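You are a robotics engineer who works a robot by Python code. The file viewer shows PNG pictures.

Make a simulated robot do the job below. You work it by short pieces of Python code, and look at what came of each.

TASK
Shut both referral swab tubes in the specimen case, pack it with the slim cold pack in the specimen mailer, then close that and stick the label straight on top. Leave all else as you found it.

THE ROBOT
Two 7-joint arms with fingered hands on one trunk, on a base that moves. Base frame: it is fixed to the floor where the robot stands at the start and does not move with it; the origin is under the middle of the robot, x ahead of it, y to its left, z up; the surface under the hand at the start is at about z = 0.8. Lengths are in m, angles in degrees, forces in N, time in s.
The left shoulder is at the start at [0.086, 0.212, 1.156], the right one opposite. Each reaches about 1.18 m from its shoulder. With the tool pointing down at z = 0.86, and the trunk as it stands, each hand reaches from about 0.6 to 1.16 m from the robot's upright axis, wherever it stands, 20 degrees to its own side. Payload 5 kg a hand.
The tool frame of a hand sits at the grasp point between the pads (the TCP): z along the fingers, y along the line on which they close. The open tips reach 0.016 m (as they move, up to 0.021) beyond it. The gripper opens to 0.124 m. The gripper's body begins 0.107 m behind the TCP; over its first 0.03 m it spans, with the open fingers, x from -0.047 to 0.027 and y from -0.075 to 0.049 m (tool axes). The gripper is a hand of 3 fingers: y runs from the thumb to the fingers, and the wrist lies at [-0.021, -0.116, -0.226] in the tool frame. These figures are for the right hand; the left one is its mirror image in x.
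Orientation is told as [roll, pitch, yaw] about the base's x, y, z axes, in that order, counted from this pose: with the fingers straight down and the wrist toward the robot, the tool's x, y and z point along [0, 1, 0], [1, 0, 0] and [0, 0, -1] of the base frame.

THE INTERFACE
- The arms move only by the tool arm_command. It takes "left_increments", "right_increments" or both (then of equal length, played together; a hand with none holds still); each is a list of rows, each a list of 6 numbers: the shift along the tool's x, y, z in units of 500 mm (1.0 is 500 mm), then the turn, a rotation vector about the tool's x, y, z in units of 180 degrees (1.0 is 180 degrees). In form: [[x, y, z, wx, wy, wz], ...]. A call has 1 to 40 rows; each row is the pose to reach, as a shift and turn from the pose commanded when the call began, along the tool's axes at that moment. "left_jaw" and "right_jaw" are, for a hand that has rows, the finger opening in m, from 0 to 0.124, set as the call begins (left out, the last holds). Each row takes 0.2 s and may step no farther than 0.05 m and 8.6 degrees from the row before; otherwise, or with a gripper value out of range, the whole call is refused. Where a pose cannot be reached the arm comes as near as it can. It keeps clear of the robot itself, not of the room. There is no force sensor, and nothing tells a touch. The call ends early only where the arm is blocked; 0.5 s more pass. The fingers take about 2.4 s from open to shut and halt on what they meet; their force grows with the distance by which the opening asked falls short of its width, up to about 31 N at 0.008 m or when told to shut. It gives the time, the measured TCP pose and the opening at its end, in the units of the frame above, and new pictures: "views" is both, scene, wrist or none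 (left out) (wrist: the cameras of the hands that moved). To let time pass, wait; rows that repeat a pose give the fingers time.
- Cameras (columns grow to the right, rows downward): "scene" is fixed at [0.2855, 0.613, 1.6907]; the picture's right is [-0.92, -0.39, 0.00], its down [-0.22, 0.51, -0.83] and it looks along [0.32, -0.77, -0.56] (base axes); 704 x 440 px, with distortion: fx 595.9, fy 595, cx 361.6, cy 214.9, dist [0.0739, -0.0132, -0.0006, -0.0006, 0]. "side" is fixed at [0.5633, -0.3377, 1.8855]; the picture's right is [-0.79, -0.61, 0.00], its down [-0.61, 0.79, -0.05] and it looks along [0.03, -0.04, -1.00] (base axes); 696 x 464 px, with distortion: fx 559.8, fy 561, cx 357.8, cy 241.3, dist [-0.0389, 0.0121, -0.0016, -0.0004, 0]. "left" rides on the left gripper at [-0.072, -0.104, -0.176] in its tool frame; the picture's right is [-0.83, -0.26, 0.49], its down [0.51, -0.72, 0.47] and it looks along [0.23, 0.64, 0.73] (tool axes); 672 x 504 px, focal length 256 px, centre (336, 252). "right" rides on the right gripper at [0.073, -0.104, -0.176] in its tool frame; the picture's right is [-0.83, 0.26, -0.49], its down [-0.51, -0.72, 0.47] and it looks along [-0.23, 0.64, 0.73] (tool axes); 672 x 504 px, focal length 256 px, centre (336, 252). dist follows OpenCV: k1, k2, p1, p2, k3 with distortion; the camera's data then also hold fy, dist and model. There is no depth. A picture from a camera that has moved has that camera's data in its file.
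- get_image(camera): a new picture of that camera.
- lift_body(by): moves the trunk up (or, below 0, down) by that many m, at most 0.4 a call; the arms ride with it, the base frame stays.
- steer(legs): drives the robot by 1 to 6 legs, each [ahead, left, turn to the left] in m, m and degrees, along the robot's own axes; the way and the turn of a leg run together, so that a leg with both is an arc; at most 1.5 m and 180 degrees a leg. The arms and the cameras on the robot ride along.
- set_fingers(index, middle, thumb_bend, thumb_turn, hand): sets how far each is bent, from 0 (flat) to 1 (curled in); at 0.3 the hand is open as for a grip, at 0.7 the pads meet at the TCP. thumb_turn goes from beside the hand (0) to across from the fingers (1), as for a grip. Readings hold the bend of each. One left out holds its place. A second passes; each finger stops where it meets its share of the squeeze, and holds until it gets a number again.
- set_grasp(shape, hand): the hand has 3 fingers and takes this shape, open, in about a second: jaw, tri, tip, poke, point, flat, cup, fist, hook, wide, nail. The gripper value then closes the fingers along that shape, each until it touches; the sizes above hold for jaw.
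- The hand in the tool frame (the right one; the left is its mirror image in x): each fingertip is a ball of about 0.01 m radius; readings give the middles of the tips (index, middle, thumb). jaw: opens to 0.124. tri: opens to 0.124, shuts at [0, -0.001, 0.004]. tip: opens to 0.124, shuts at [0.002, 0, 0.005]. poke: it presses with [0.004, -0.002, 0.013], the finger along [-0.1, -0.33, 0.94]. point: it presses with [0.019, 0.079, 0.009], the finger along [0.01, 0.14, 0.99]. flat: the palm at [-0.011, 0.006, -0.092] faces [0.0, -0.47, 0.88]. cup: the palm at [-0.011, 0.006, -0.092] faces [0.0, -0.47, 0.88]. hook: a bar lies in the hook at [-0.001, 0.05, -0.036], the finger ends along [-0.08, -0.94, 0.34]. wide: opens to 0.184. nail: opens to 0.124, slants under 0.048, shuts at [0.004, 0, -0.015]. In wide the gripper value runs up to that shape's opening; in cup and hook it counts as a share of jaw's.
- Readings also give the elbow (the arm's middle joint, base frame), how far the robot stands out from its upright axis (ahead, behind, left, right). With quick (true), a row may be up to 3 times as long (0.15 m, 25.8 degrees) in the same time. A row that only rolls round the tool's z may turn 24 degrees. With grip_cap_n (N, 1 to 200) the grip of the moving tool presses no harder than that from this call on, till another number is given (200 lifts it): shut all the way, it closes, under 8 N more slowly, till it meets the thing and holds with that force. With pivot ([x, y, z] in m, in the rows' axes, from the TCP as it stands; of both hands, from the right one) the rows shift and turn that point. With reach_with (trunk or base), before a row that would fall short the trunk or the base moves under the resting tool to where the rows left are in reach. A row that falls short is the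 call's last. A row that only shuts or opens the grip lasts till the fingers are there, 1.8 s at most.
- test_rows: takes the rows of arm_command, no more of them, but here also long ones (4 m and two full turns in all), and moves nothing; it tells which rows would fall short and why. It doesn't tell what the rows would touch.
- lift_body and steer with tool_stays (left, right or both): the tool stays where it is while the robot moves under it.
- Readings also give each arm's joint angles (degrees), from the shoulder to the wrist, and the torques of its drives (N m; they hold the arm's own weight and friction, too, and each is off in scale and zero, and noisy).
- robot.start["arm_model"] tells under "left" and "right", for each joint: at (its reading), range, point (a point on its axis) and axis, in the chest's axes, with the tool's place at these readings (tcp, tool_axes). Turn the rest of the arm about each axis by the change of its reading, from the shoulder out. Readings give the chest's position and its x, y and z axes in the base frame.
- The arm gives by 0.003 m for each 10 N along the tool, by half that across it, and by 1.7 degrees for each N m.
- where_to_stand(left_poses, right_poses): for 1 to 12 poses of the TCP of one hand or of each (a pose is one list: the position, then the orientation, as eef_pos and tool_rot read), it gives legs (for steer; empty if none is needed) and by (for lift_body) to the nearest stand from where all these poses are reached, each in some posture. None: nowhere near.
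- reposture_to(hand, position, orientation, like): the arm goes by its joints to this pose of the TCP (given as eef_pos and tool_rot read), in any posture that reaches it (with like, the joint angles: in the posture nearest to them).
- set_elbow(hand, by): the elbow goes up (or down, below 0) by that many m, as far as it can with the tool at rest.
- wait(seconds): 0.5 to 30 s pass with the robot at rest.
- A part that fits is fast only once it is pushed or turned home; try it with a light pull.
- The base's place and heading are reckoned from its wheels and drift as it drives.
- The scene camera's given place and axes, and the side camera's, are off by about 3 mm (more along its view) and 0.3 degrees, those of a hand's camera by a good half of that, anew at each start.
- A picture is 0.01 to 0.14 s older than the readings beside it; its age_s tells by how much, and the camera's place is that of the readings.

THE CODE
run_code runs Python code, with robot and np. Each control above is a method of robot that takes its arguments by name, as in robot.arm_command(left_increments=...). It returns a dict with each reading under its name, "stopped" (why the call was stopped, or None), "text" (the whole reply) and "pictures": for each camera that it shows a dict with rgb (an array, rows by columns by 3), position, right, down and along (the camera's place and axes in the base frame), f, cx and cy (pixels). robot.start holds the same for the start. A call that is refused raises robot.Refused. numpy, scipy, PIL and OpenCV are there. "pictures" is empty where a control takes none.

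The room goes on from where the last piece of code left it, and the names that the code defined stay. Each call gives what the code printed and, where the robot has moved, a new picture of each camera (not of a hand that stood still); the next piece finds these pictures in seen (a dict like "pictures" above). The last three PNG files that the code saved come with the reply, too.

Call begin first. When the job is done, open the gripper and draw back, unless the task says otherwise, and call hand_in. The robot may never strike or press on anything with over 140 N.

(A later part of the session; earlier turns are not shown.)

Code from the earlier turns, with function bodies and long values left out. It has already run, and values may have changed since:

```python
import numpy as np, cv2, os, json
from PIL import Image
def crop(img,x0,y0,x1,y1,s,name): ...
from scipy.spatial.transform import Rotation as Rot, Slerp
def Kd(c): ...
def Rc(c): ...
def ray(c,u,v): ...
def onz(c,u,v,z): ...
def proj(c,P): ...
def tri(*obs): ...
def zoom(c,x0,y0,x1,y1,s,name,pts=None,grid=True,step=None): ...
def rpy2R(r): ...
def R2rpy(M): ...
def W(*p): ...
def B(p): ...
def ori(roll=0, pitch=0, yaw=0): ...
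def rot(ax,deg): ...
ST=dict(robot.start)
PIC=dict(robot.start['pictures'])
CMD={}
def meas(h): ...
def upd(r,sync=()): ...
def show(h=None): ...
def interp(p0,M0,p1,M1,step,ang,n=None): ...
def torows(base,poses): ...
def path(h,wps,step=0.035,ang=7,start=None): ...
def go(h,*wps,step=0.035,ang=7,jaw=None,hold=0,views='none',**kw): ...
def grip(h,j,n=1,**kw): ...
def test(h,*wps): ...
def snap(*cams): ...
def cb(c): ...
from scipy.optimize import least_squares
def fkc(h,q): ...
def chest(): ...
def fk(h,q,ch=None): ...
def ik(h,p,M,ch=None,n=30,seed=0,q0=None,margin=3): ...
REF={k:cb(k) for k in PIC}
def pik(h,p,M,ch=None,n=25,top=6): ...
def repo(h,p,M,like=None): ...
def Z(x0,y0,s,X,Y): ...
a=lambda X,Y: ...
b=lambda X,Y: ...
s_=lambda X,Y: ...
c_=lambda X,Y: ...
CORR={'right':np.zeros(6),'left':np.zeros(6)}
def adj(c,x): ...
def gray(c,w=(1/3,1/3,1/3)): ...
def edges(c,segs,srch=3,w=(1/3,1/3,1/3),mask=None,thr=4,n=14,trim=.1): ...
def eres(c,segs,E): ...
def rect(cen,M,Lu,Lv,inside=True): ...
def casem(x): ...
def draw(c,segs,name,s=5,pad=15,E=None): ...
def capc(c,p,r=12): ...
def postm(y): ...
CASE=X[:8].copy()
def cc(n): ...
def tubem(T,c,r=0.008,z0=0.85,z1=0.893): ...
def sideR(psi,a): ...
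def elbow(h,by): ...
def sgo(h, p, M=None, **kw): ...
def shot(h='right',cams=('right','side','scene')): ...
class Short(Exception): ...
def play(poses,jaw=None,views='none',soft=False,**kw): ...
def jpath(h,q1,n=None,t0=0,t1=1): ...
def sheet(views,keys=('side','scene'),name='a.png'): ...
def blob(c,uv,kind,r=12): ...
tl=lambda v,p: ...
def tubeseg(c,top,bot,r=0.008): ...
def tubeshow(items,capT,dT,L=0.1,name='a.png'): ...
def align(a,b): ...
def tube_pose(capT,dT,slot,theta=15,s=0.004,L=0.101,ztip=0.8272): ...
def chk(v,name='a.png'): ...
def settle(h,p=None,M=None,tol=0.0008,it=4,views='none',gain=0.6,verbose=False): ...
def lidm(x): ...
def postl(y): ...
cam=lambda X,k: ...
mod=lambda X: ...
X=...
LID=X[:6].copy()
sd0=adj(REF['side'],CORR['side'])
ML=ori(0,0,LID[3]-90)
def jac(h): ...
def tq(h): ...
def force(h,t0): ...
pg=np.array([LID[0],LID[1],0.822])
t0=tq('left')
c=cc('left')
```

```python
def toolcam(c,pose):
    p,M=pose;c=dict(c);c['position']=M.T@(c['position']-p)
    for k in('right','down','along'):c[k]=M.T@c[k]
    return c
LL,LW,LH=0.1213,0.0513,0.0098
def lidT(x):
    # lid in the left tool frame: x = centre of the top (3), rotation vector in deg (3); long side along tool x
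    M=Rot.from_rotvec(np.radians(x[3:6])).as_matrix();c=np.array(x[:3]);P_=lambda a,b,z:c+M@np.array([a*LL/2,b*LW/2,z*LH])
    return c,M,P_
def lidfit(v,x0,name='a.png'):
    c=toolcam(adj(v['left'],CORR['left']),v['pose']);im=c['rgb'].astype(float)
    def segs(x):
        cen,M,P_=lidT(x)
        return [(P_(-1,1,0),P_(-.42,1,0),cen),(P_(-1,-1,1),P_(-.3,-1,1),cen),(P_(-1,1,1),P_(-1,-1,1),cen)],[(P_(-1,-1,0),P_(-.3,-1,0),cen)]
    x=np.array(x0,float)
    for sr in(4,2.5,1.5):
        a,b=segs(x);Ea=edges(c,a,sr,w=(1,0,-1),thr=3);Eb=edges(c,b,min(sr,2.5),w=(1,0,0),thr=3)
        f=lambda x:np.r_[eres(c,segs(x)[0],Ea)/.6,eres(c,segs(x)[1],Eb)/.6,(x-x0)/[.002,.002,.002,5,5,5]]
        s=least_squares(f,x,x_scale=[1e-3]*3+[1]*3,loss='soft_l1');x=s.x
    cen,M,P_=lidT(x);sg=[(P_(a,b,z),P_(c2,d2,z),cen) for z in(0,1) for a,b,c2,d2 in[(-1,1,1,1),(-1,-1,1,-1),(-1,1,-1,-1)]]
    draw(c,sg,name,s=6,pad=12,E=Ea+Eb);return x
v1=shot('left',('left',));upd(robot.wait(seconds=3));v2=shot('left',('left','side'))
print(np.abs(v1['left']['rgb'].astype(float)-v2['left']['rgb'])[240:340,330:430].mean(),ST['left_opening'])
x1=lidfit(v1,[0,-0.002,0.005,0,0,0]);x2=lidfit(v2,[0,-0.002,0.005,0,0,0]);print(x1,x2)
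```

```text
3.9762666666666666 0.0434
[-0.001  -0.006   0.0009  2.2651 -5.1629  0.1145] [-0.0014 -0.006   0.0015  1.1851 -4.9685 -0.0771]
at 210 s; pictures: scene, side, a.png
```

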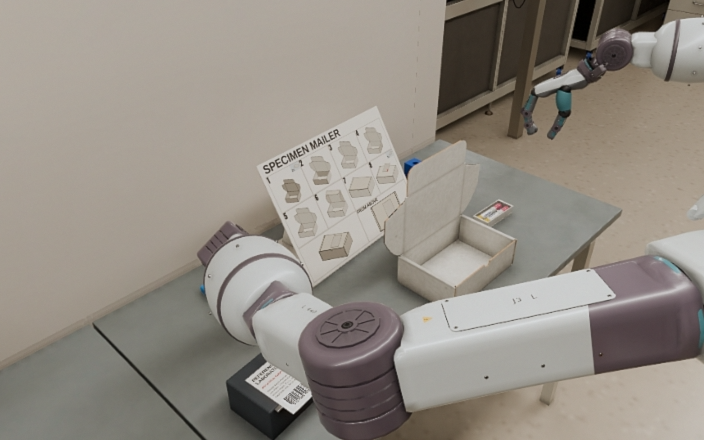

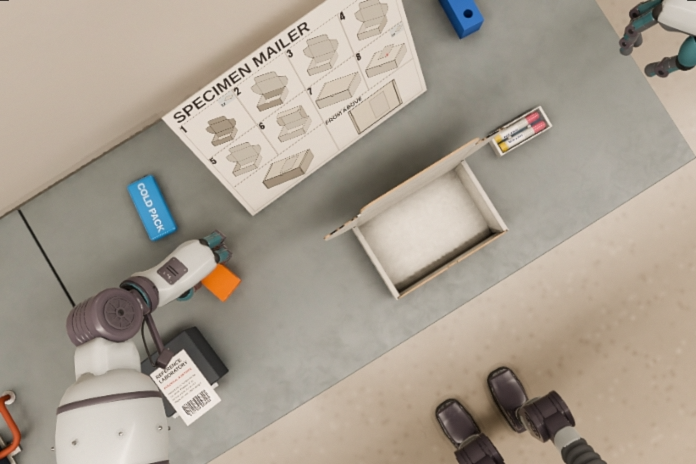

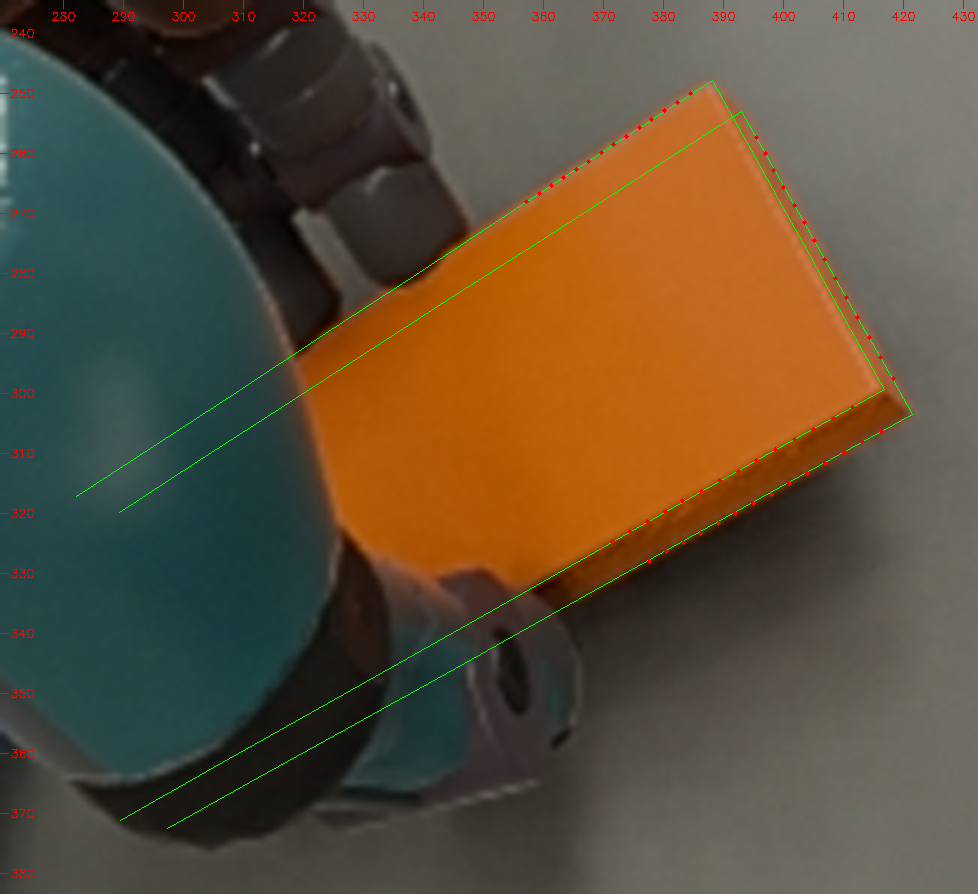

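```python
print(ST['left_fingertips'])
upd(robot.wait(seconds=6));v3=shot('left',('left',));print(ST['left_opening'],ST['left_fingertips'],lidfit(v3,x2,None))
Image.fromarray(np.hstack([zoom(v['left'],310,235,430,385,4.5,None) for v in(v1,v2,v3)])).save('a.png')
```

```text
[[-0.009, 0.0305, 0.0048], [0.015, 0.0299, 0.0052], [0.0007, -0.0378, 0.0044]]
0.0424 [[-0.0084, 0.0294, 0.0049], [0.015, 0.0299, 0.0052], [-0.0004, -0.0358, 0.0041]] [-0.001  -0.0062  0.0005  2.1039 -3.8718 -0.2112]
at 217 s; pictures: scene, side, a.png
```

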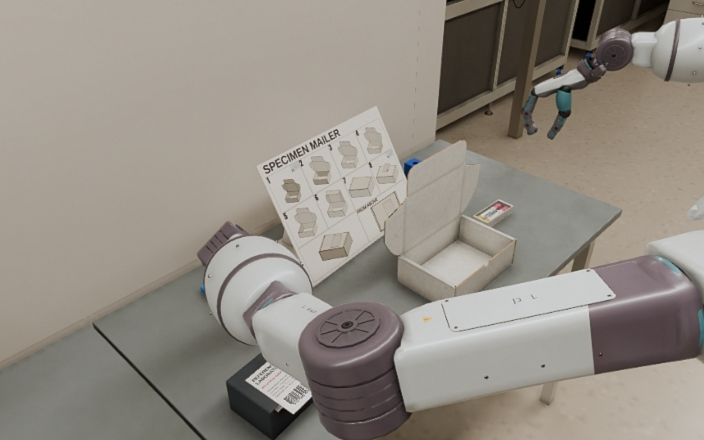

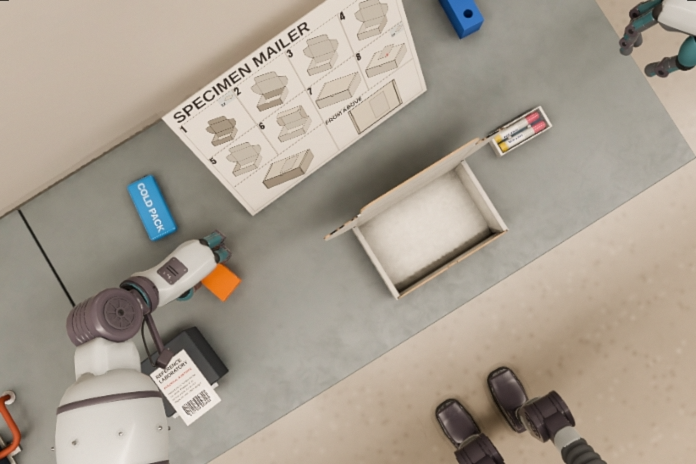

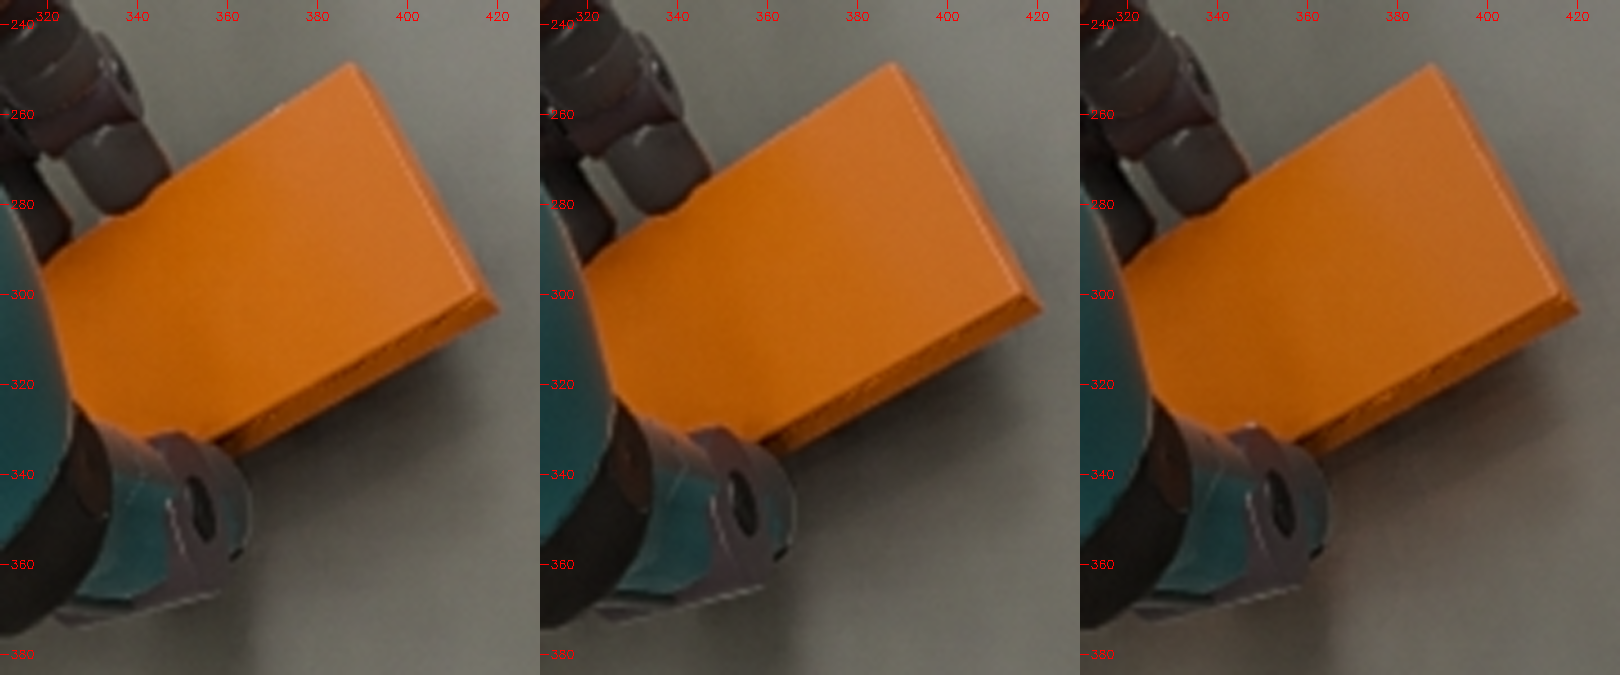

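```python
go('left',([pg[0]+0.001,pg[1]+0.001,0.8205],ML),step=0.006,hold=2)
grip('left',0.066,n=2)
ML2=ML@rot('x',-1.8)
print('thumb z',(ML2@[0,-0.037,0.003])[2],'finger z',(ML2@[0,0.035,0.005])[2])
go('left',([pg[0],pg[1],0.824],ML2),hold=2);t0=tq('left')
snap('left');c=cc('left')
x=LID.copy()
for sr in(5,2):
    E=edges(c,lidm(x),sr,w=(1,0,0),thr=6,mask=cv2.dilate((c['rgb'][...,0].astype(int)-c['rgb'][...,2]>60).astype(np.uint8),np.ones((3,3)))==0)
    E=[e for e in E if e[2][0]>352+(e[2][1]>320)*20]
    s=least_squares(lambda y:eres(c,lidm(np.r_[y[:2],x[2],y[2],x[4:]]),E),np.r_[x[:2],x[3]],x_scale=[1e-3,1e-3,1],loss='soft_l1');x[:2]=s.x[:2];x[3]=s.x[2]
print(x,LID,meas('left')[0]);draw(c,lidm(x),'a.png',s=5,E=E);LID2=x
```

```text
thumb z -0.0041607177669879414 finger z -0.003898156234094168
[ 0.7909  0.1346  0.8114 18.6126  0.1211  0.0511] [ 0.7889  0.1334  0.8114 18.6558  0.1211  0.0511] [0.7894 0.1309 0.8214]
at 221 s; pictures: scene, left, side, a.png
```

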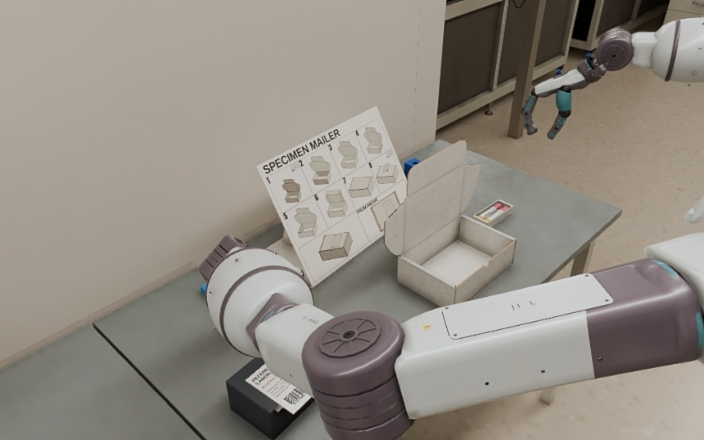

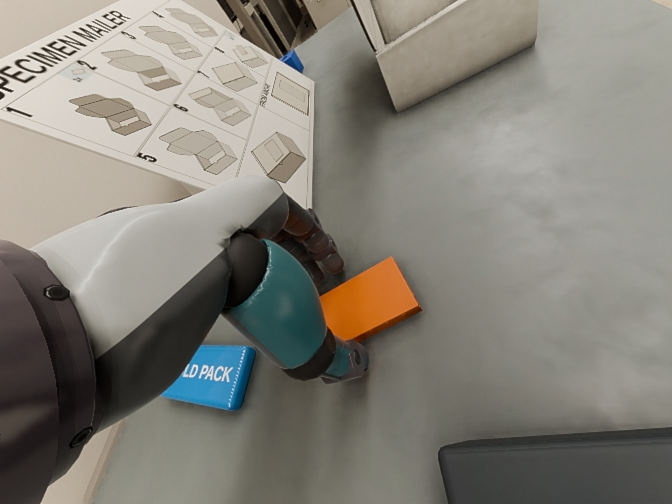

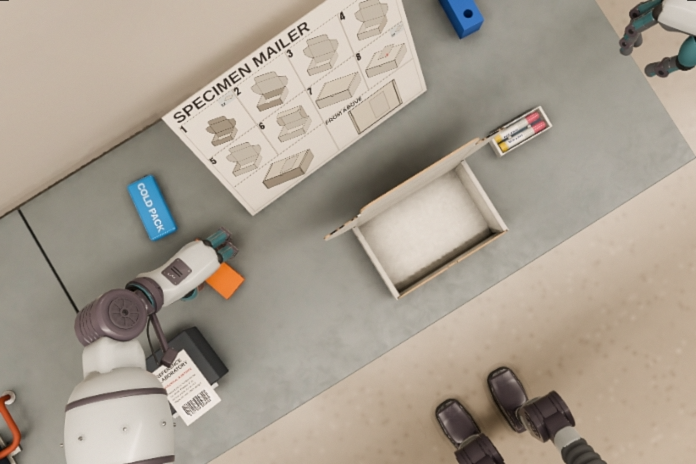

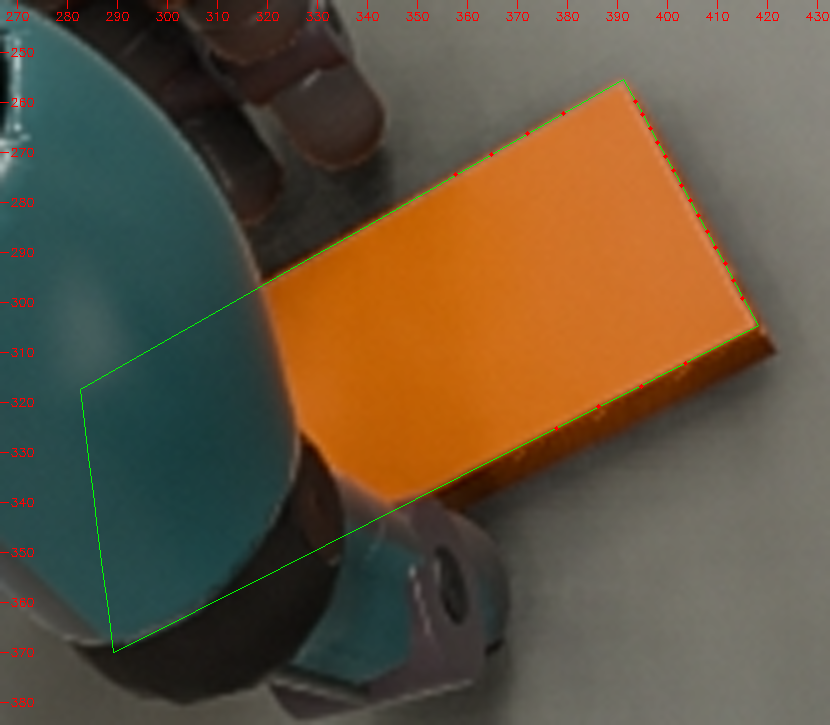

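```python
pg=np.array([LID2[0],LID2[1],0.824])
go('left',(pg+[0,0.001,0],ML2),jaw=0.057,hold=3);t0=tq('left');print(meas('left')[0]-pg,ST['left_fingertips'])
for z in(0.820,0.8185,0.8175):
    go('left',([pg[0],pg[1]+0.001,z],ML2),hold=2);print(z,meas('left')[0],force('left',t0).round(1))
grip('left',0.0,n=3,grip_cap_n=5);print(ST['left_opening'],ST['left_fingertips'],force('left',t0),meas('left')[0])
upd(robot.wait(seconds=1.5));print(ST['left_opening'],ST['left_fingertips'])
v1=shot('left',('left',))
go('left',(CMD['left'][0]+[0,0,0.02],None),step=0.005,hold=2);print(ST['left_opening'],ST['left_fingertips'])
v2=shot('left',('left',));upd(robot.wait(seconds=6));v3=shot('left',('left',));print(ST['left_opening'],ST['left_fingertips'])
for v in(v1,v2,v3):print(lidfit(v,[0,-0.002,0.005,2,0,0],None))
Image.fromarray(np.hstack([zoom(v['left'],310,235,430,385,4.5,None) for v in(v1,v2,v3)])).save('a.png')
```

```text
[-0.0005 -0.0004 -0.0039] [[-0.0086, 0.0379, 0.0053], [0.0162, 0.0389, 0.0049], [-0.0006, -0.0386, 0.0029]]
0.82 [0.7907 0.1338 0.8172] [ 0.4 -0.2  0.7]
0.8185 [0.7906 0.1339 0.8172] [-0.2 -1.1  0.7]
0.8175 [0.7902 0.135  0.8184] [-0.6 -0.1  6. ]
0.0472 [[-0.0081, 0.0316, 0.005], [0.015, 0.0321, 0.0049], [0.0007, -0.0355, 0.0038]] [-2.5107  2.3045  5.0938] [0.7909 0.1352 0.8173]
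0.0474 [[-0.0081, 0.0316, 0.005], [0.015, 0.0321, 0.0049], [0.0007, -0.0355, 0.0038]]
0.0469 [[-0.0081, 0.0316, 0.005], [0.015, 0.0321, 0.0049], [0.0007, -0.0355, 0.0038]]
0.0457 [[-0.0081, 0.0316, 0.005], [0.0164, 0.0318, 0.0045], [0.0015, -0.0357, 0.0044]]
[-0.0007 -0.0027  0.0033  3.658  -0.1272  0.3882]
[ 0.0008 -0.0049  0.0012  5.0035 -1.5597  0.1747]
[ 0.0011 -0.0044  0.0023  3.6144 -0.5736  0.6664]
at 237 s; pictures: scene, left, side, a.png
```

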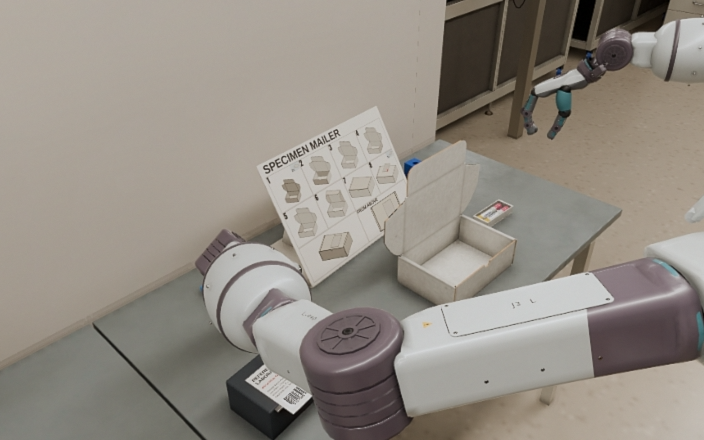

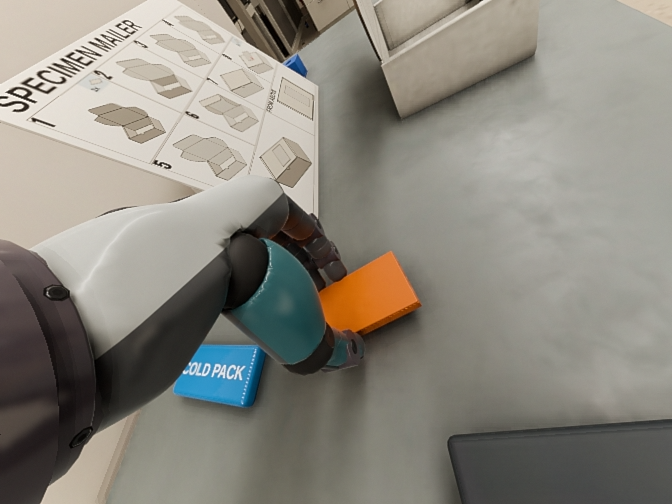

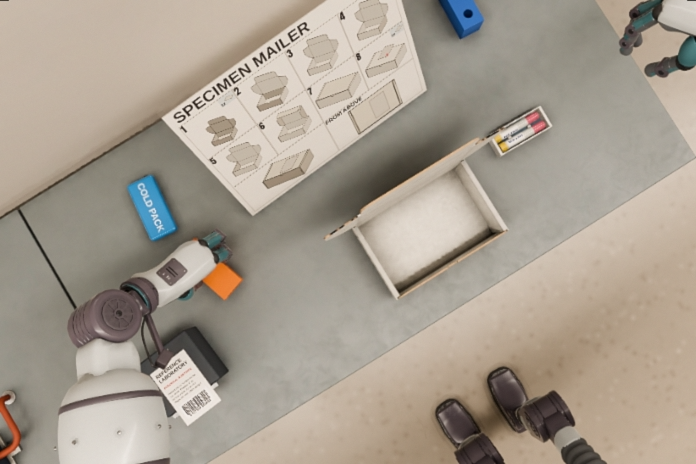

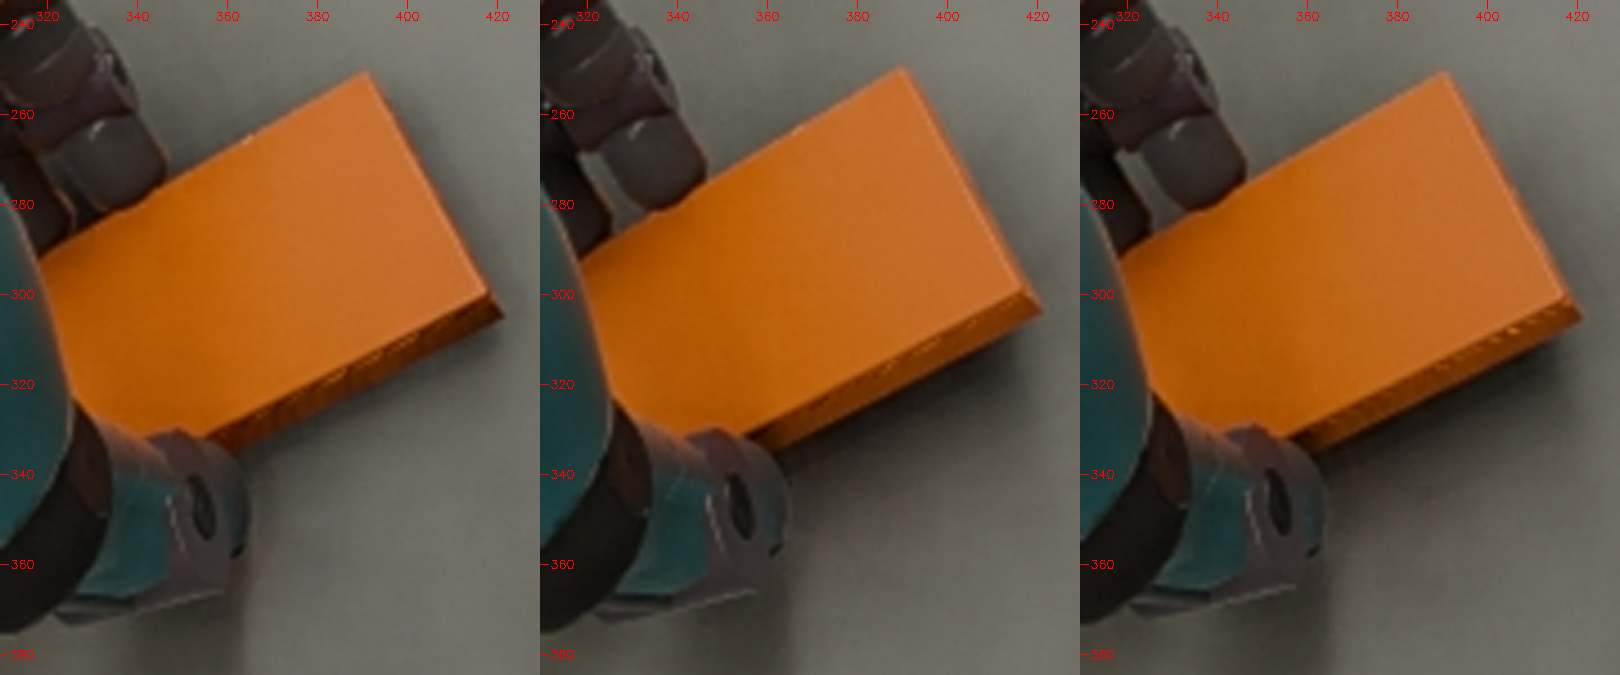

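```python
MC=ori(0,0,CASE[3])@rot('x',-2.5)
wpL=[([0.78,0.12,0.935],None),([0.62,0.0,0.935],ori(0,0,-35)),([0.585,-0.2,0.935],ori(0,0,-20)),([0.60,-0.47,0.935],ori(0,0,-5)),([0.66,-0.51,0.90],MC),([CASE[0]+0.003,CASE[1],0.865],MC)]
test('left',*wpL)
pik('left',[CASE[0],CASE[1],0.85],MC)
MR=ori(55,0,20)
test('right',([0.72,-0.80,1.0],ori(10,0,10)))
show()
```

```text
every row is in reach
left fingertips at the last pose, as now bent (base frame): [[0.508, -0.751, 0.858], [0.518, -0.729, 0.859], [0.45, -0.717, 0.857]]
   [ 94.  -1. -92.  83.  31. -83.  88.] margin 22 elb [ 0.51 -0.05  1.11]
   [ 106.   -3. -107.   83. -137.   74.  -81.] margin 20 elb [ 0.53 -0.07  1.21]
   [ 119.   -9. -123.   83.   56.  -63.  110.] margin 14 elb [ 0.53 -0.11  1.3 ]
   [ 63. -10. -55.  83.  -5. -91.  54.] margin 13 elb [ 0.37 -0.12  0.93]
   [  87.   -1.  -84.   83. -156.   86.  -99.] margin 8 elb [ 0.49 -0.05  1.07]
every row is in reach
right fingertips at the last pose, as now bent (base frame): [[0.411, -1.001, 0.995], [0.407, -1.025, 0.991], [0.36, -1.0, 0.994]]
left p [0.7905 0.1337 0.835 ] rpy [ -0.4  -1.7 -71.4] err [-0.4 -1.9 -2.5] open 0.0457 q [94.1, 53.6, -86.4, 71.2, 120.3, -55.6, -69.5] elb [0.36 0.35 1.18]
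right p [ 0.6991 -0.6804  1.0002] rpy [10.  -0.1  9.9] err [-0.9 -0.4  0.2] open 0.0274 q [100.4, 80.5, -82.4, 103.3, 86.7, -47.1, 16.3] elb [ 0.18 -0.9   1.26]
at 237 s; pictures: scene, side
```

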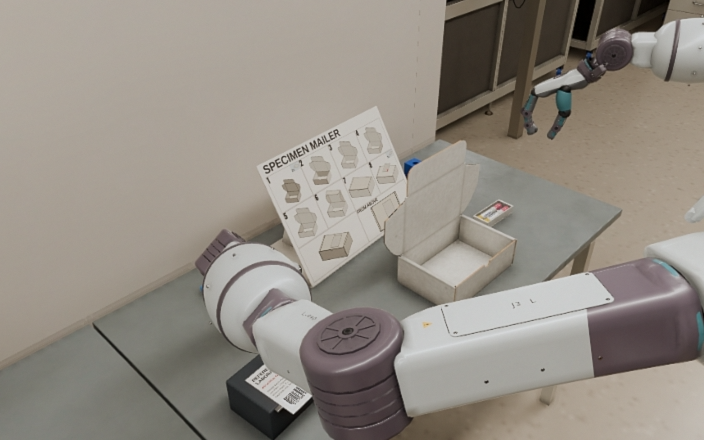

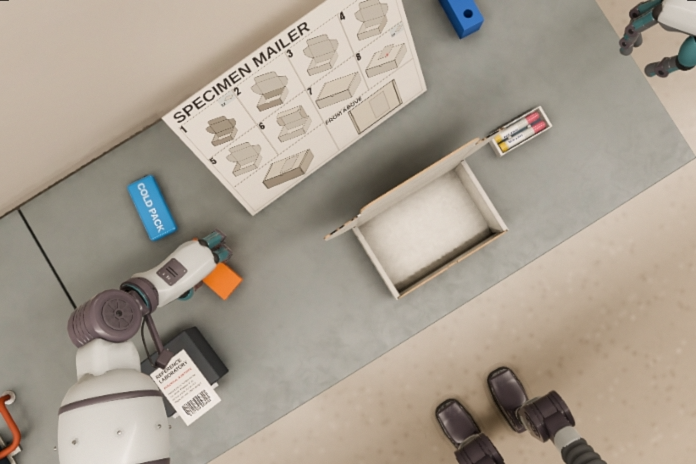

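```python
play({'left':path('left',wpL[:3],step=0.04,ang=8),'right':path('right',[([0.72,-0.80,1.0],ori(10,0,10))],step=0.02)});show('left')
assert B(ST['left_elbow'])[2]>1.0 and ST['left_opening']>0.035
play({'left':path('left',wpL[3:],step=0.035)},views='wrist');show('left')
v=dict(pose=meas('left'),left=cb('left'));xl=lidfit(v,[0.001,-0.004,0.003,3.6,0,0],'b.png');print(xl)
c=cc('left');draw(c,casem(CASE),'a.png',s=5,pad=30);
```

```text
left p [ 0.5842 -0.201   0.9297] rpy [ -0.1   0.2 -20. ] err [-0.8 -1.  -5.3] open 0.0462 q [100.8, 43.5, -93.2, 129.8, 39.9, -73.6, 73.0] elb [0.43 0.29 1.19]
left p [ 0.7128 -0.5131  0.8615] rpy [-0.1 -2.2 -1.4] err [ 0.2 -3.8 -3.5] open 0.0458 q [96.4, -1.3, -93.7, 82.7, 33.9, -81.9, 88.6] elb [ 0.52 -0.05  1.13]
[-0.0015 -0.0028  0.0025  3.7974  0.3406  0.1352]
at 244 s; pictures: scene, right, left, side, b.png, a.png
```

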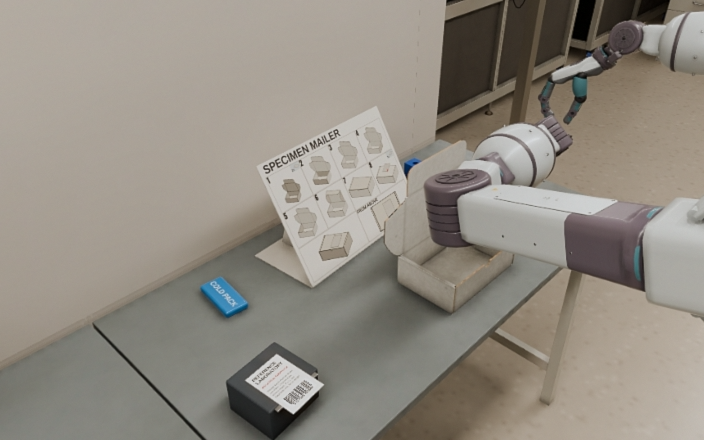

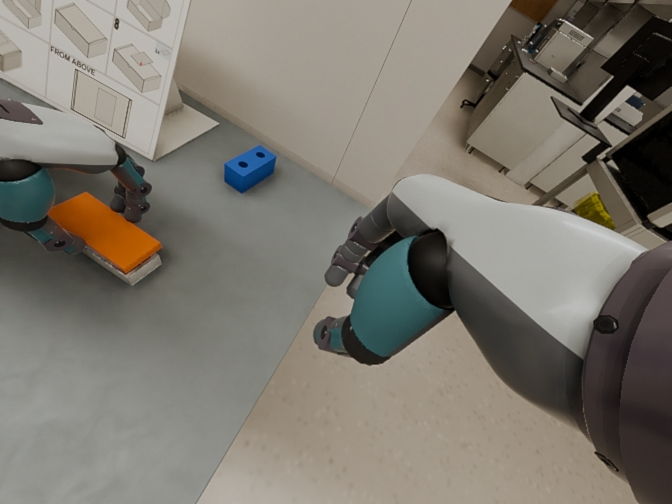

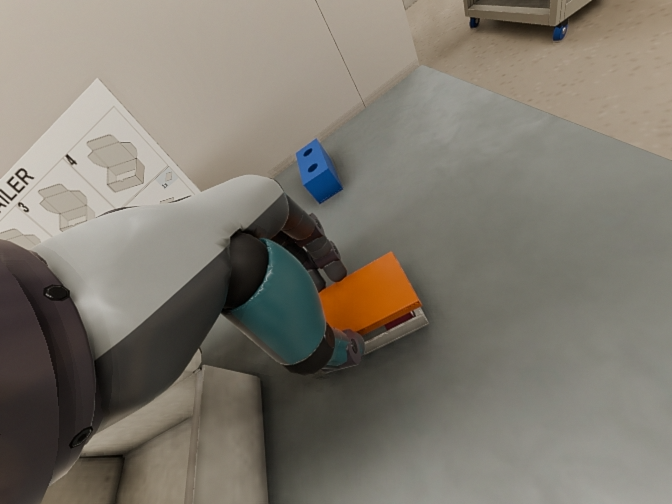

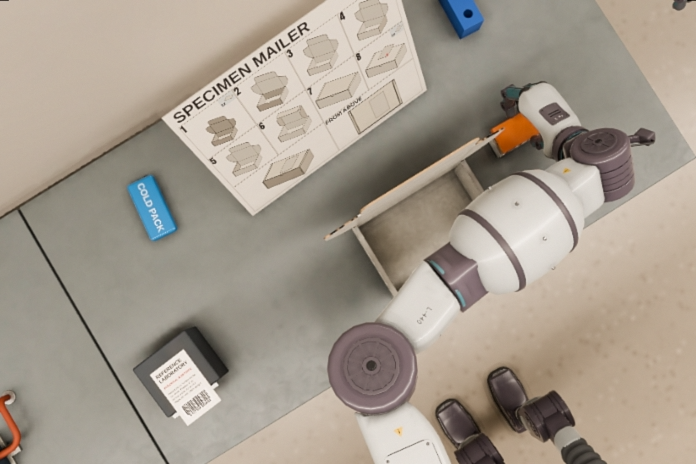

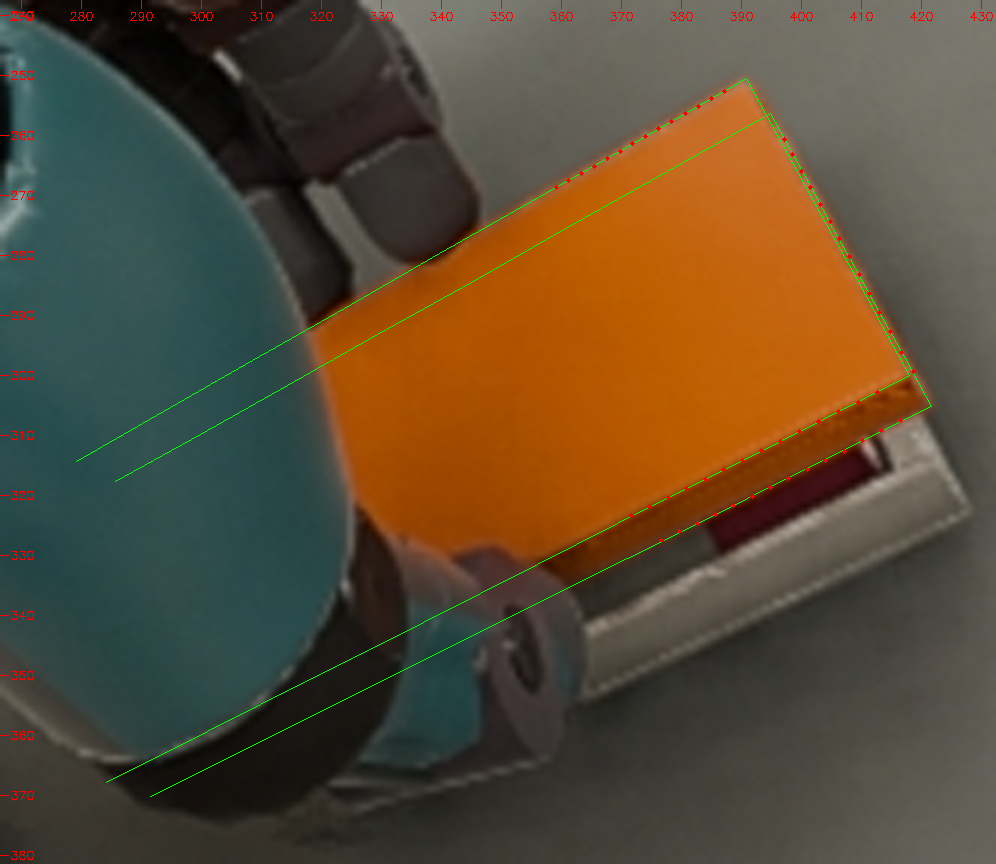

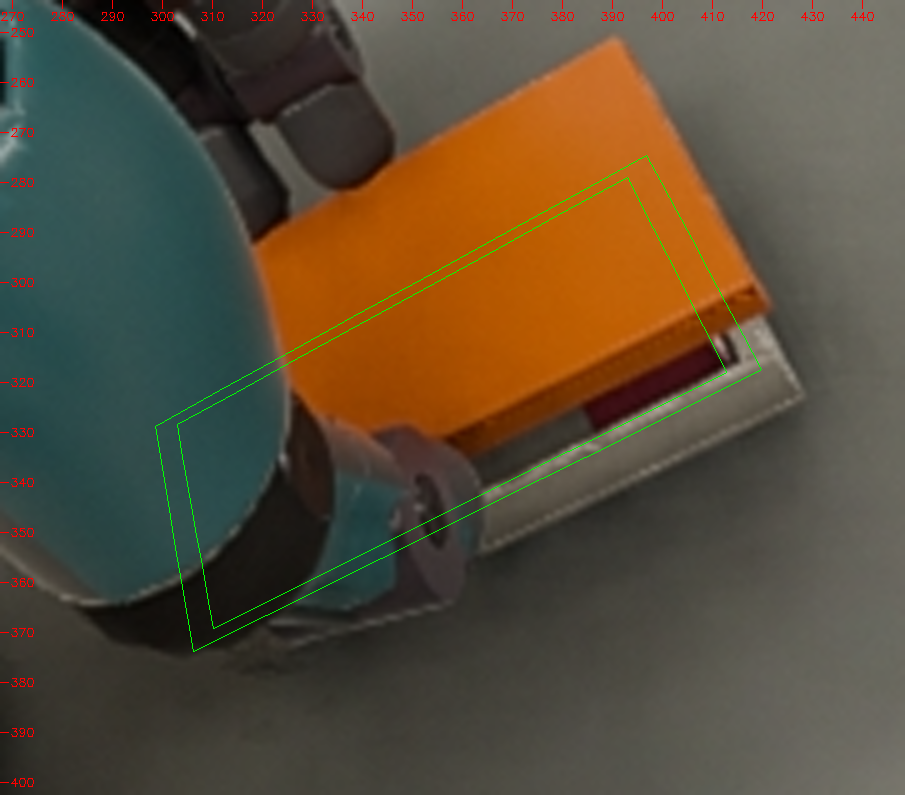

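```python
MV=ori(0,-40,80)
pv=np.array([0.81,-0.63,0.875])
print(np.array([pv+MV@np.array(x) for x in([0.073,-0.104,-0.176],[-0.021,-0.116,-0.226],[0,0.05,0],[0,-0.04,0],[0,-0.08,-0.1])]).round(3).tolist())
test('right',([0.80,-0.72,0.95],ori(0,-20,50)),(pv,MV))
go('right',([0.80,-0.72,0.95],ori(0,-20,50)),(pv,MV),hold=1);show('right')
def both():
    upd(robot.wait(seconds=0.5));snap('left','right');return dict(pose=meas('left'),left=cb('left'),right=cb('right'))
v=both();c=adj(v['right'],CORR['right'])
def lidW(x,pose):
    cen,M,P_=lidT(x);return lambda a,b,z:pose[0]+pose[1]@P_(a,b,z)
def lidsegs(P_):
    cen=P_(0,0,0);return [(P_(a,b,z),P_(c2,d2,z),cen) for z in(0,1) for a,b,c2,d2 in[(-1,1,1,1),(-1,-1,1,-1),(-1,1,-1,-1),(1,1,1,-1)]]
draw(c,casem(CASE)[:4]+lidsegs(lidW(xl,v['pose'])),'a.png',s=8);show('left')
```

```text
[[0.705, -0.807, 0.943], [0.79, -0.864, 0.974], [0.817, -0.592, 0.907], [0.805, -0.66, 0.849], [0.788, -0.754, 0.9]]
every row is in reach
right fingertips at the last pose, as now bent (base frame): [[0.534, -0.855, 0.886], [0.555, -0.868, 0.886], [0.521, -0.894, 0.854]]
right p [ 0.8095 -0.6322  0.876 ] rpy [  0.  -40.2  79.7] err [-0.5 -2.2  1. ] open 0.0274 q [78.4, 43.1, -50.8, 36.0, 141.5, -89.7, -102.7] elb [ 0.38 -0.74  1.08]
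left p [ 0.713  -0.5132  0.8601] rpy [-0.2 -2.2 -1.4] err [ 0.3 -3.8 -4.9] open 0.0458 q [96.3, -1.3, -93.7, 82.6, 33.8, -81.8, 88.6] elb [ 0.52 -0.05  1.13]
at 249 s; pictures: scene, right, side, a.png
```

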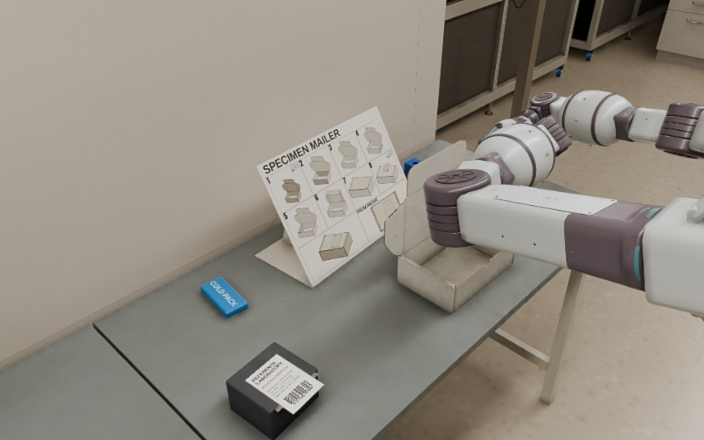

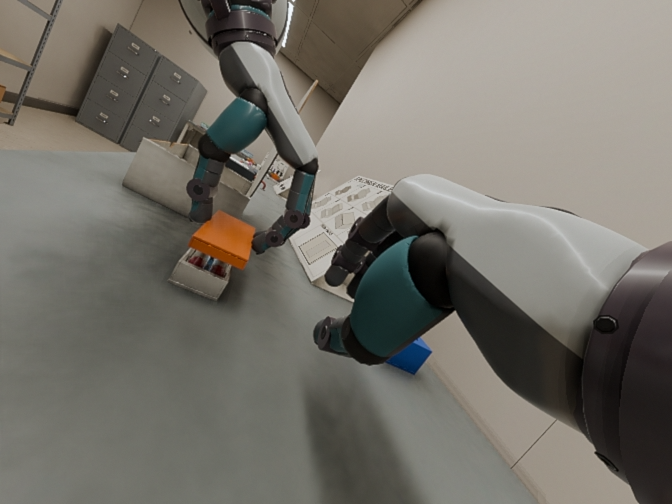

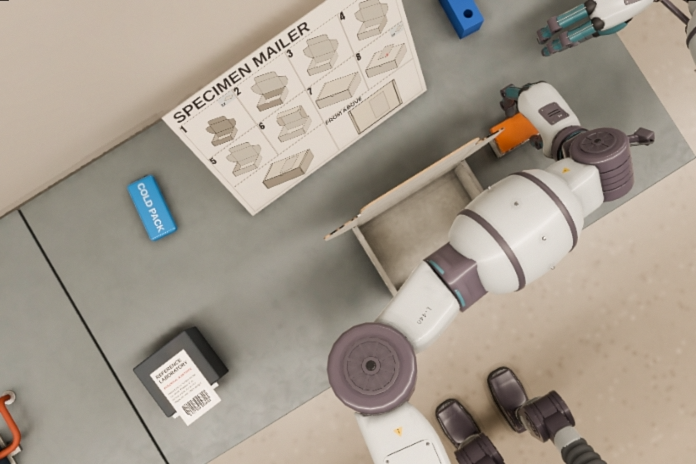

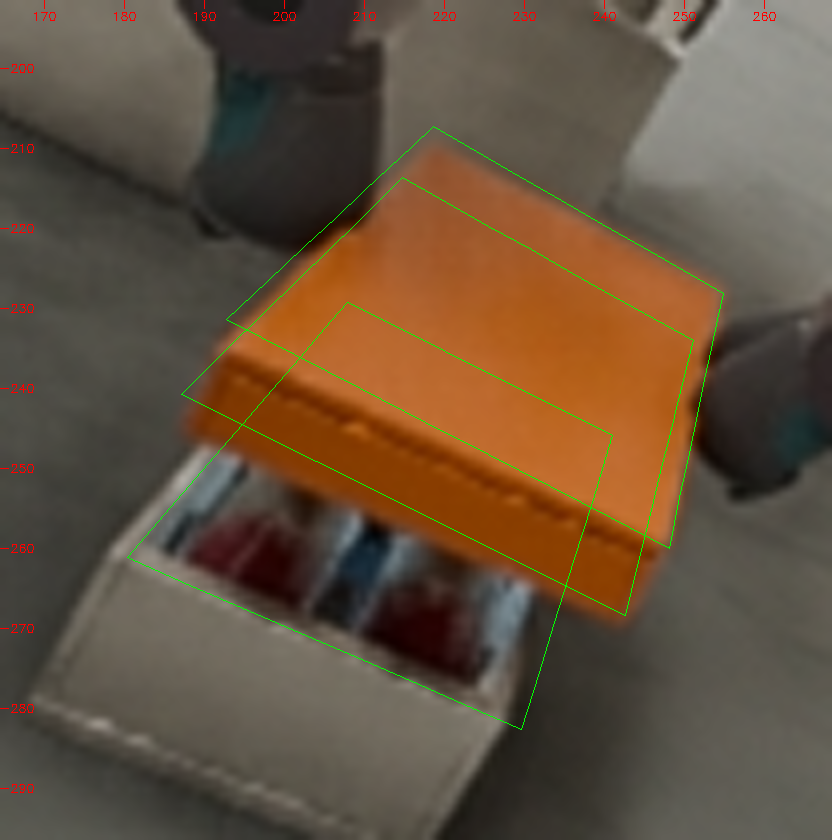

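```python
CH=0.0233
def caseP(x=None):
    x=CASE if x is None else x;M=rot('z',x[3]);return lambda a,b,z,iu=0,iv=0:x[:3]+M@np.array([a*(0.0231-iu),b*(0.0581-iv),-z*CH])
def relfit(v,xl,name='a.png',rim=True,pri=1.0):
    Q=caseP();pose=v['pose'];c0={k:adj(v[k],CORR[k]) for k in('left','right')}
    RB_=(1,0,-1);RR=(1,0,0);G=(0,.5,.5)
    def segs(x):
        P_=lidW(x[:6],pose);ce=P_(0,0,0.5);qe=Q(0,0,.5)
        L=[((P_(-1,1,0),P_(-.42,1,0),ce),RB_),((P_(-1,-1,1),P_(-.3,-1,1),ce),RB_),((P_(-1,1,1),P_(-1,-1,1),ce),RB_),((P_(-1,-1,0),P_(-.3,-1,0),P_(0,0,0)),RR),
           ((Q(-1,-1,1),Q(-1,0,1),qe),G),((Q(-1,-1,1),Q(-.5,-1,1),qe),G)]
        R=[((P_(-1,1,1),P_(-1,-1,1),ce),RB_),((P_(1,1,0),P_(1,-1,0),P_(0,0,0)),RB_),((P_(-1,1,0),P_(-.35,1,0),P_(0,0,0)),RB_),((P_(.4,1,0),P_(1,1,0),P_(0,0,0)),RB_),((P_(-1,1,0),P_(-1,1,1),P_(-1,0,.5)),RB_),((P_(-1,-1,0),P_(-1,-1,1),P_(-1,0,.5)),RB_),((P_(-1,1,0),P_(-1,-1,0),P_(0,0,0)),RR),
           ((Q(-1,-1,1),Q(1,-1,1),Q(0,-1,.5)),G),((Q(1,-1,.35),Q(1,-1,1),Q(0,-1,.5)),G),((Q(-1,-1,.35),Q(-1,-1,1),Q(0,-1,.5)),G)]
        if rim:
            L+=[((Q(-1,-.85,0,.0021),Q(-1,-.1,0,.0021),Q(-1.5,-.5,0)),G)]
            R+=[((Q(-.8,-1,0,0,.0052),Q(.8,-1,0,0,.0052),Q(0,-1.5,0)),G)]
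        return {'left':L,'right':R}
    x0=np.r_[xl,np.zeros(12)];x=x0.copy();cam=lambda x,k:adj(c0[k],x[6:12] if k=='left' else x[12:18])
    for sr in(4.5,3,2,1.5):
        S=segs(x);E={k:[edges(cam(x,k),[sg],sr if w!=RR else min(sr,2),w=w,thr=2.5,n=8) for sg,w in S[k]] for k in S}
        def f(x):
            S=segs(x);return np.r_[np.concatenate([eres(cam(x,k),[S[k][i][0]],e) for k in S for i,e in enumerate(E[k])])/.6,(x-x0)/np.r_[np.array([.003,.003,.003,4,4,2])*pri,np.tile([2,2,2,.25,.25,.25],2)]]
        s=least_squares(f,x,x_scale=[1e-3]*3+[1]*3+[1,1,1,.1,.1,.1]*2,loss='soft_l1',max_nfev=12);x=s.x
    P_=lidW(x[:6],pose);Mc=rot('z',CASE[3]);rel=lambda p:(Mc.T@(p-CASE[:3])*1000).round(1)
    cen,M,_=lidT(x[:6]);Mw=pose[1]@M
    print('lid in hand',x[:6],'cam',x[6:].round(1));print('skirt centre rel case rim (mm)',rel(P_(0,0,1)),'rpy',R2rpy(Mc.T@Mw).round(2),'corners',[rel(P_(a,b,1)).tolist() for a,b in[(-1,-1),(-1,1),(1,1),(1,-1)]])
    S=segs(x);o=[]
    for k in S:
        im=draw(cam(x,k),[sg for sg,w in S[k]],None,s=7,pad=8,E=[e for ee in E[k] for e in ee])[:800,:800];cv=np.zeros((800,im.shape[1],3),np.uint8);cv[:im.shape[0]]=im;o.append(cv)
    Image.fromarray(np.hstack(o)).save(name)
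    return x[:6],P_(0,0,1),Mw
xl,pl_,Ml_=relfit(v,xl)
```

```text
lid in hand [ 0.0017 -0.0005  0.005   1.2737  1.162   0.0509] cam [-1.8  0.8  1.  -0.1 -0.1  0.1  2.8  0.6 -1.6 -0.1 -0.  -0. ]
skirt centre rel case rim (mm) [ 3.3 -1.9 20.5] rpy [ 0.96 -0.93 -0.17] corners [[-22.5, -62.5, 19.0], [28.8, -62.6, 19.9], [29.1, 58.7, 21.9], [-22.2, 58.8, 21.1]]
at 249 s; pictures: a.png
```

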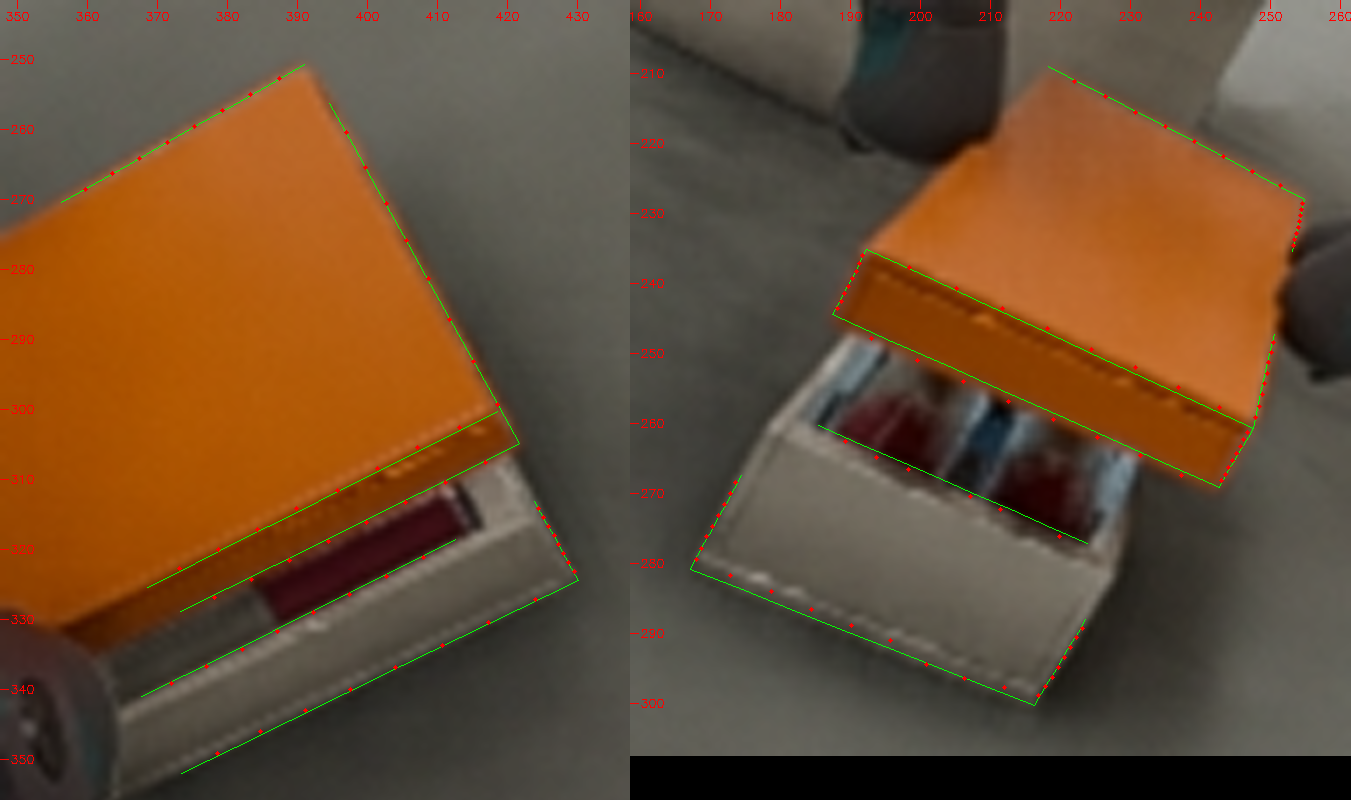

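```python
Mc=rot('z',CASE[3])
def lid_target(corner_mm,roll,pitch):
    # pose of the lid's skirt centre, with its near-right skirt corner at corner_mm (rel. to the nominal seat, z from the rim)
    Mw=Mc@rpy2R([roll,pitch,0]);cor=CASE[:3]+Mc@(np.array([-LW/2,-LL/2,0])+np.array(corner_mm)*1e-3)
    return cor-Mw@np.array([-LL/2,-LW/2,0]),Mw
def lid_move(cur,tgt,n=6,hold=2):
    # move the commanded hand pose by the rigid motion that takes the lid from cur to tgt
    ps=[];p0,M0=CMD['left']
    for p,M in interp(cur[0],cur[1],tgt[0],tgt[1],1,1,n):
        D=M@cur[1].T;ps.append((p+D@(p0-cur[0]),D@M0))
    return play({'left':ps+[ps[-1]]*hold})
tg=lid_target([-1.8,-1.8,3],2,-6)
print([(Mc.T@(tg[0]+tg[1]@np.array([a*LL/2,b*LW/2,0])-CASE[:3])*1000).round(1).tolist() for a,b in[(-1,-1),(-1,1),(1,1),(1,-1)]])
lid_move((pl_,Ml_),tg)
v=both();xl,pl_,Ml_=relfit(v,xl,rim=False)
```

```text
[[-27.4, -62.5, 3.0], [23.6, -62.5, 8.4], [23.1, 58.8, 12.6], [-27.9, 58.8, 7.2]]
lid in hand [ 0.0029 -0.001   0.009   1.4114  1.3825  0.162 ] cam [-1.1  1.7  1.5  0.  -0.2  0.1  1.4  1.6  0.  -0.1  0.  -0. ]
skirt centre rel case rim (mm) [-3.   0.   7.4] rpy [ 2.2  -5.58  0.15] corners [[-28.2, -60.7, 2.6], [22.9, -60.5, 7.6], [22.1, 60.7, 12.2], [-28.9, 60.5, 7.2]]
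at 251 s; pictures: scene, left, side, a.png
```

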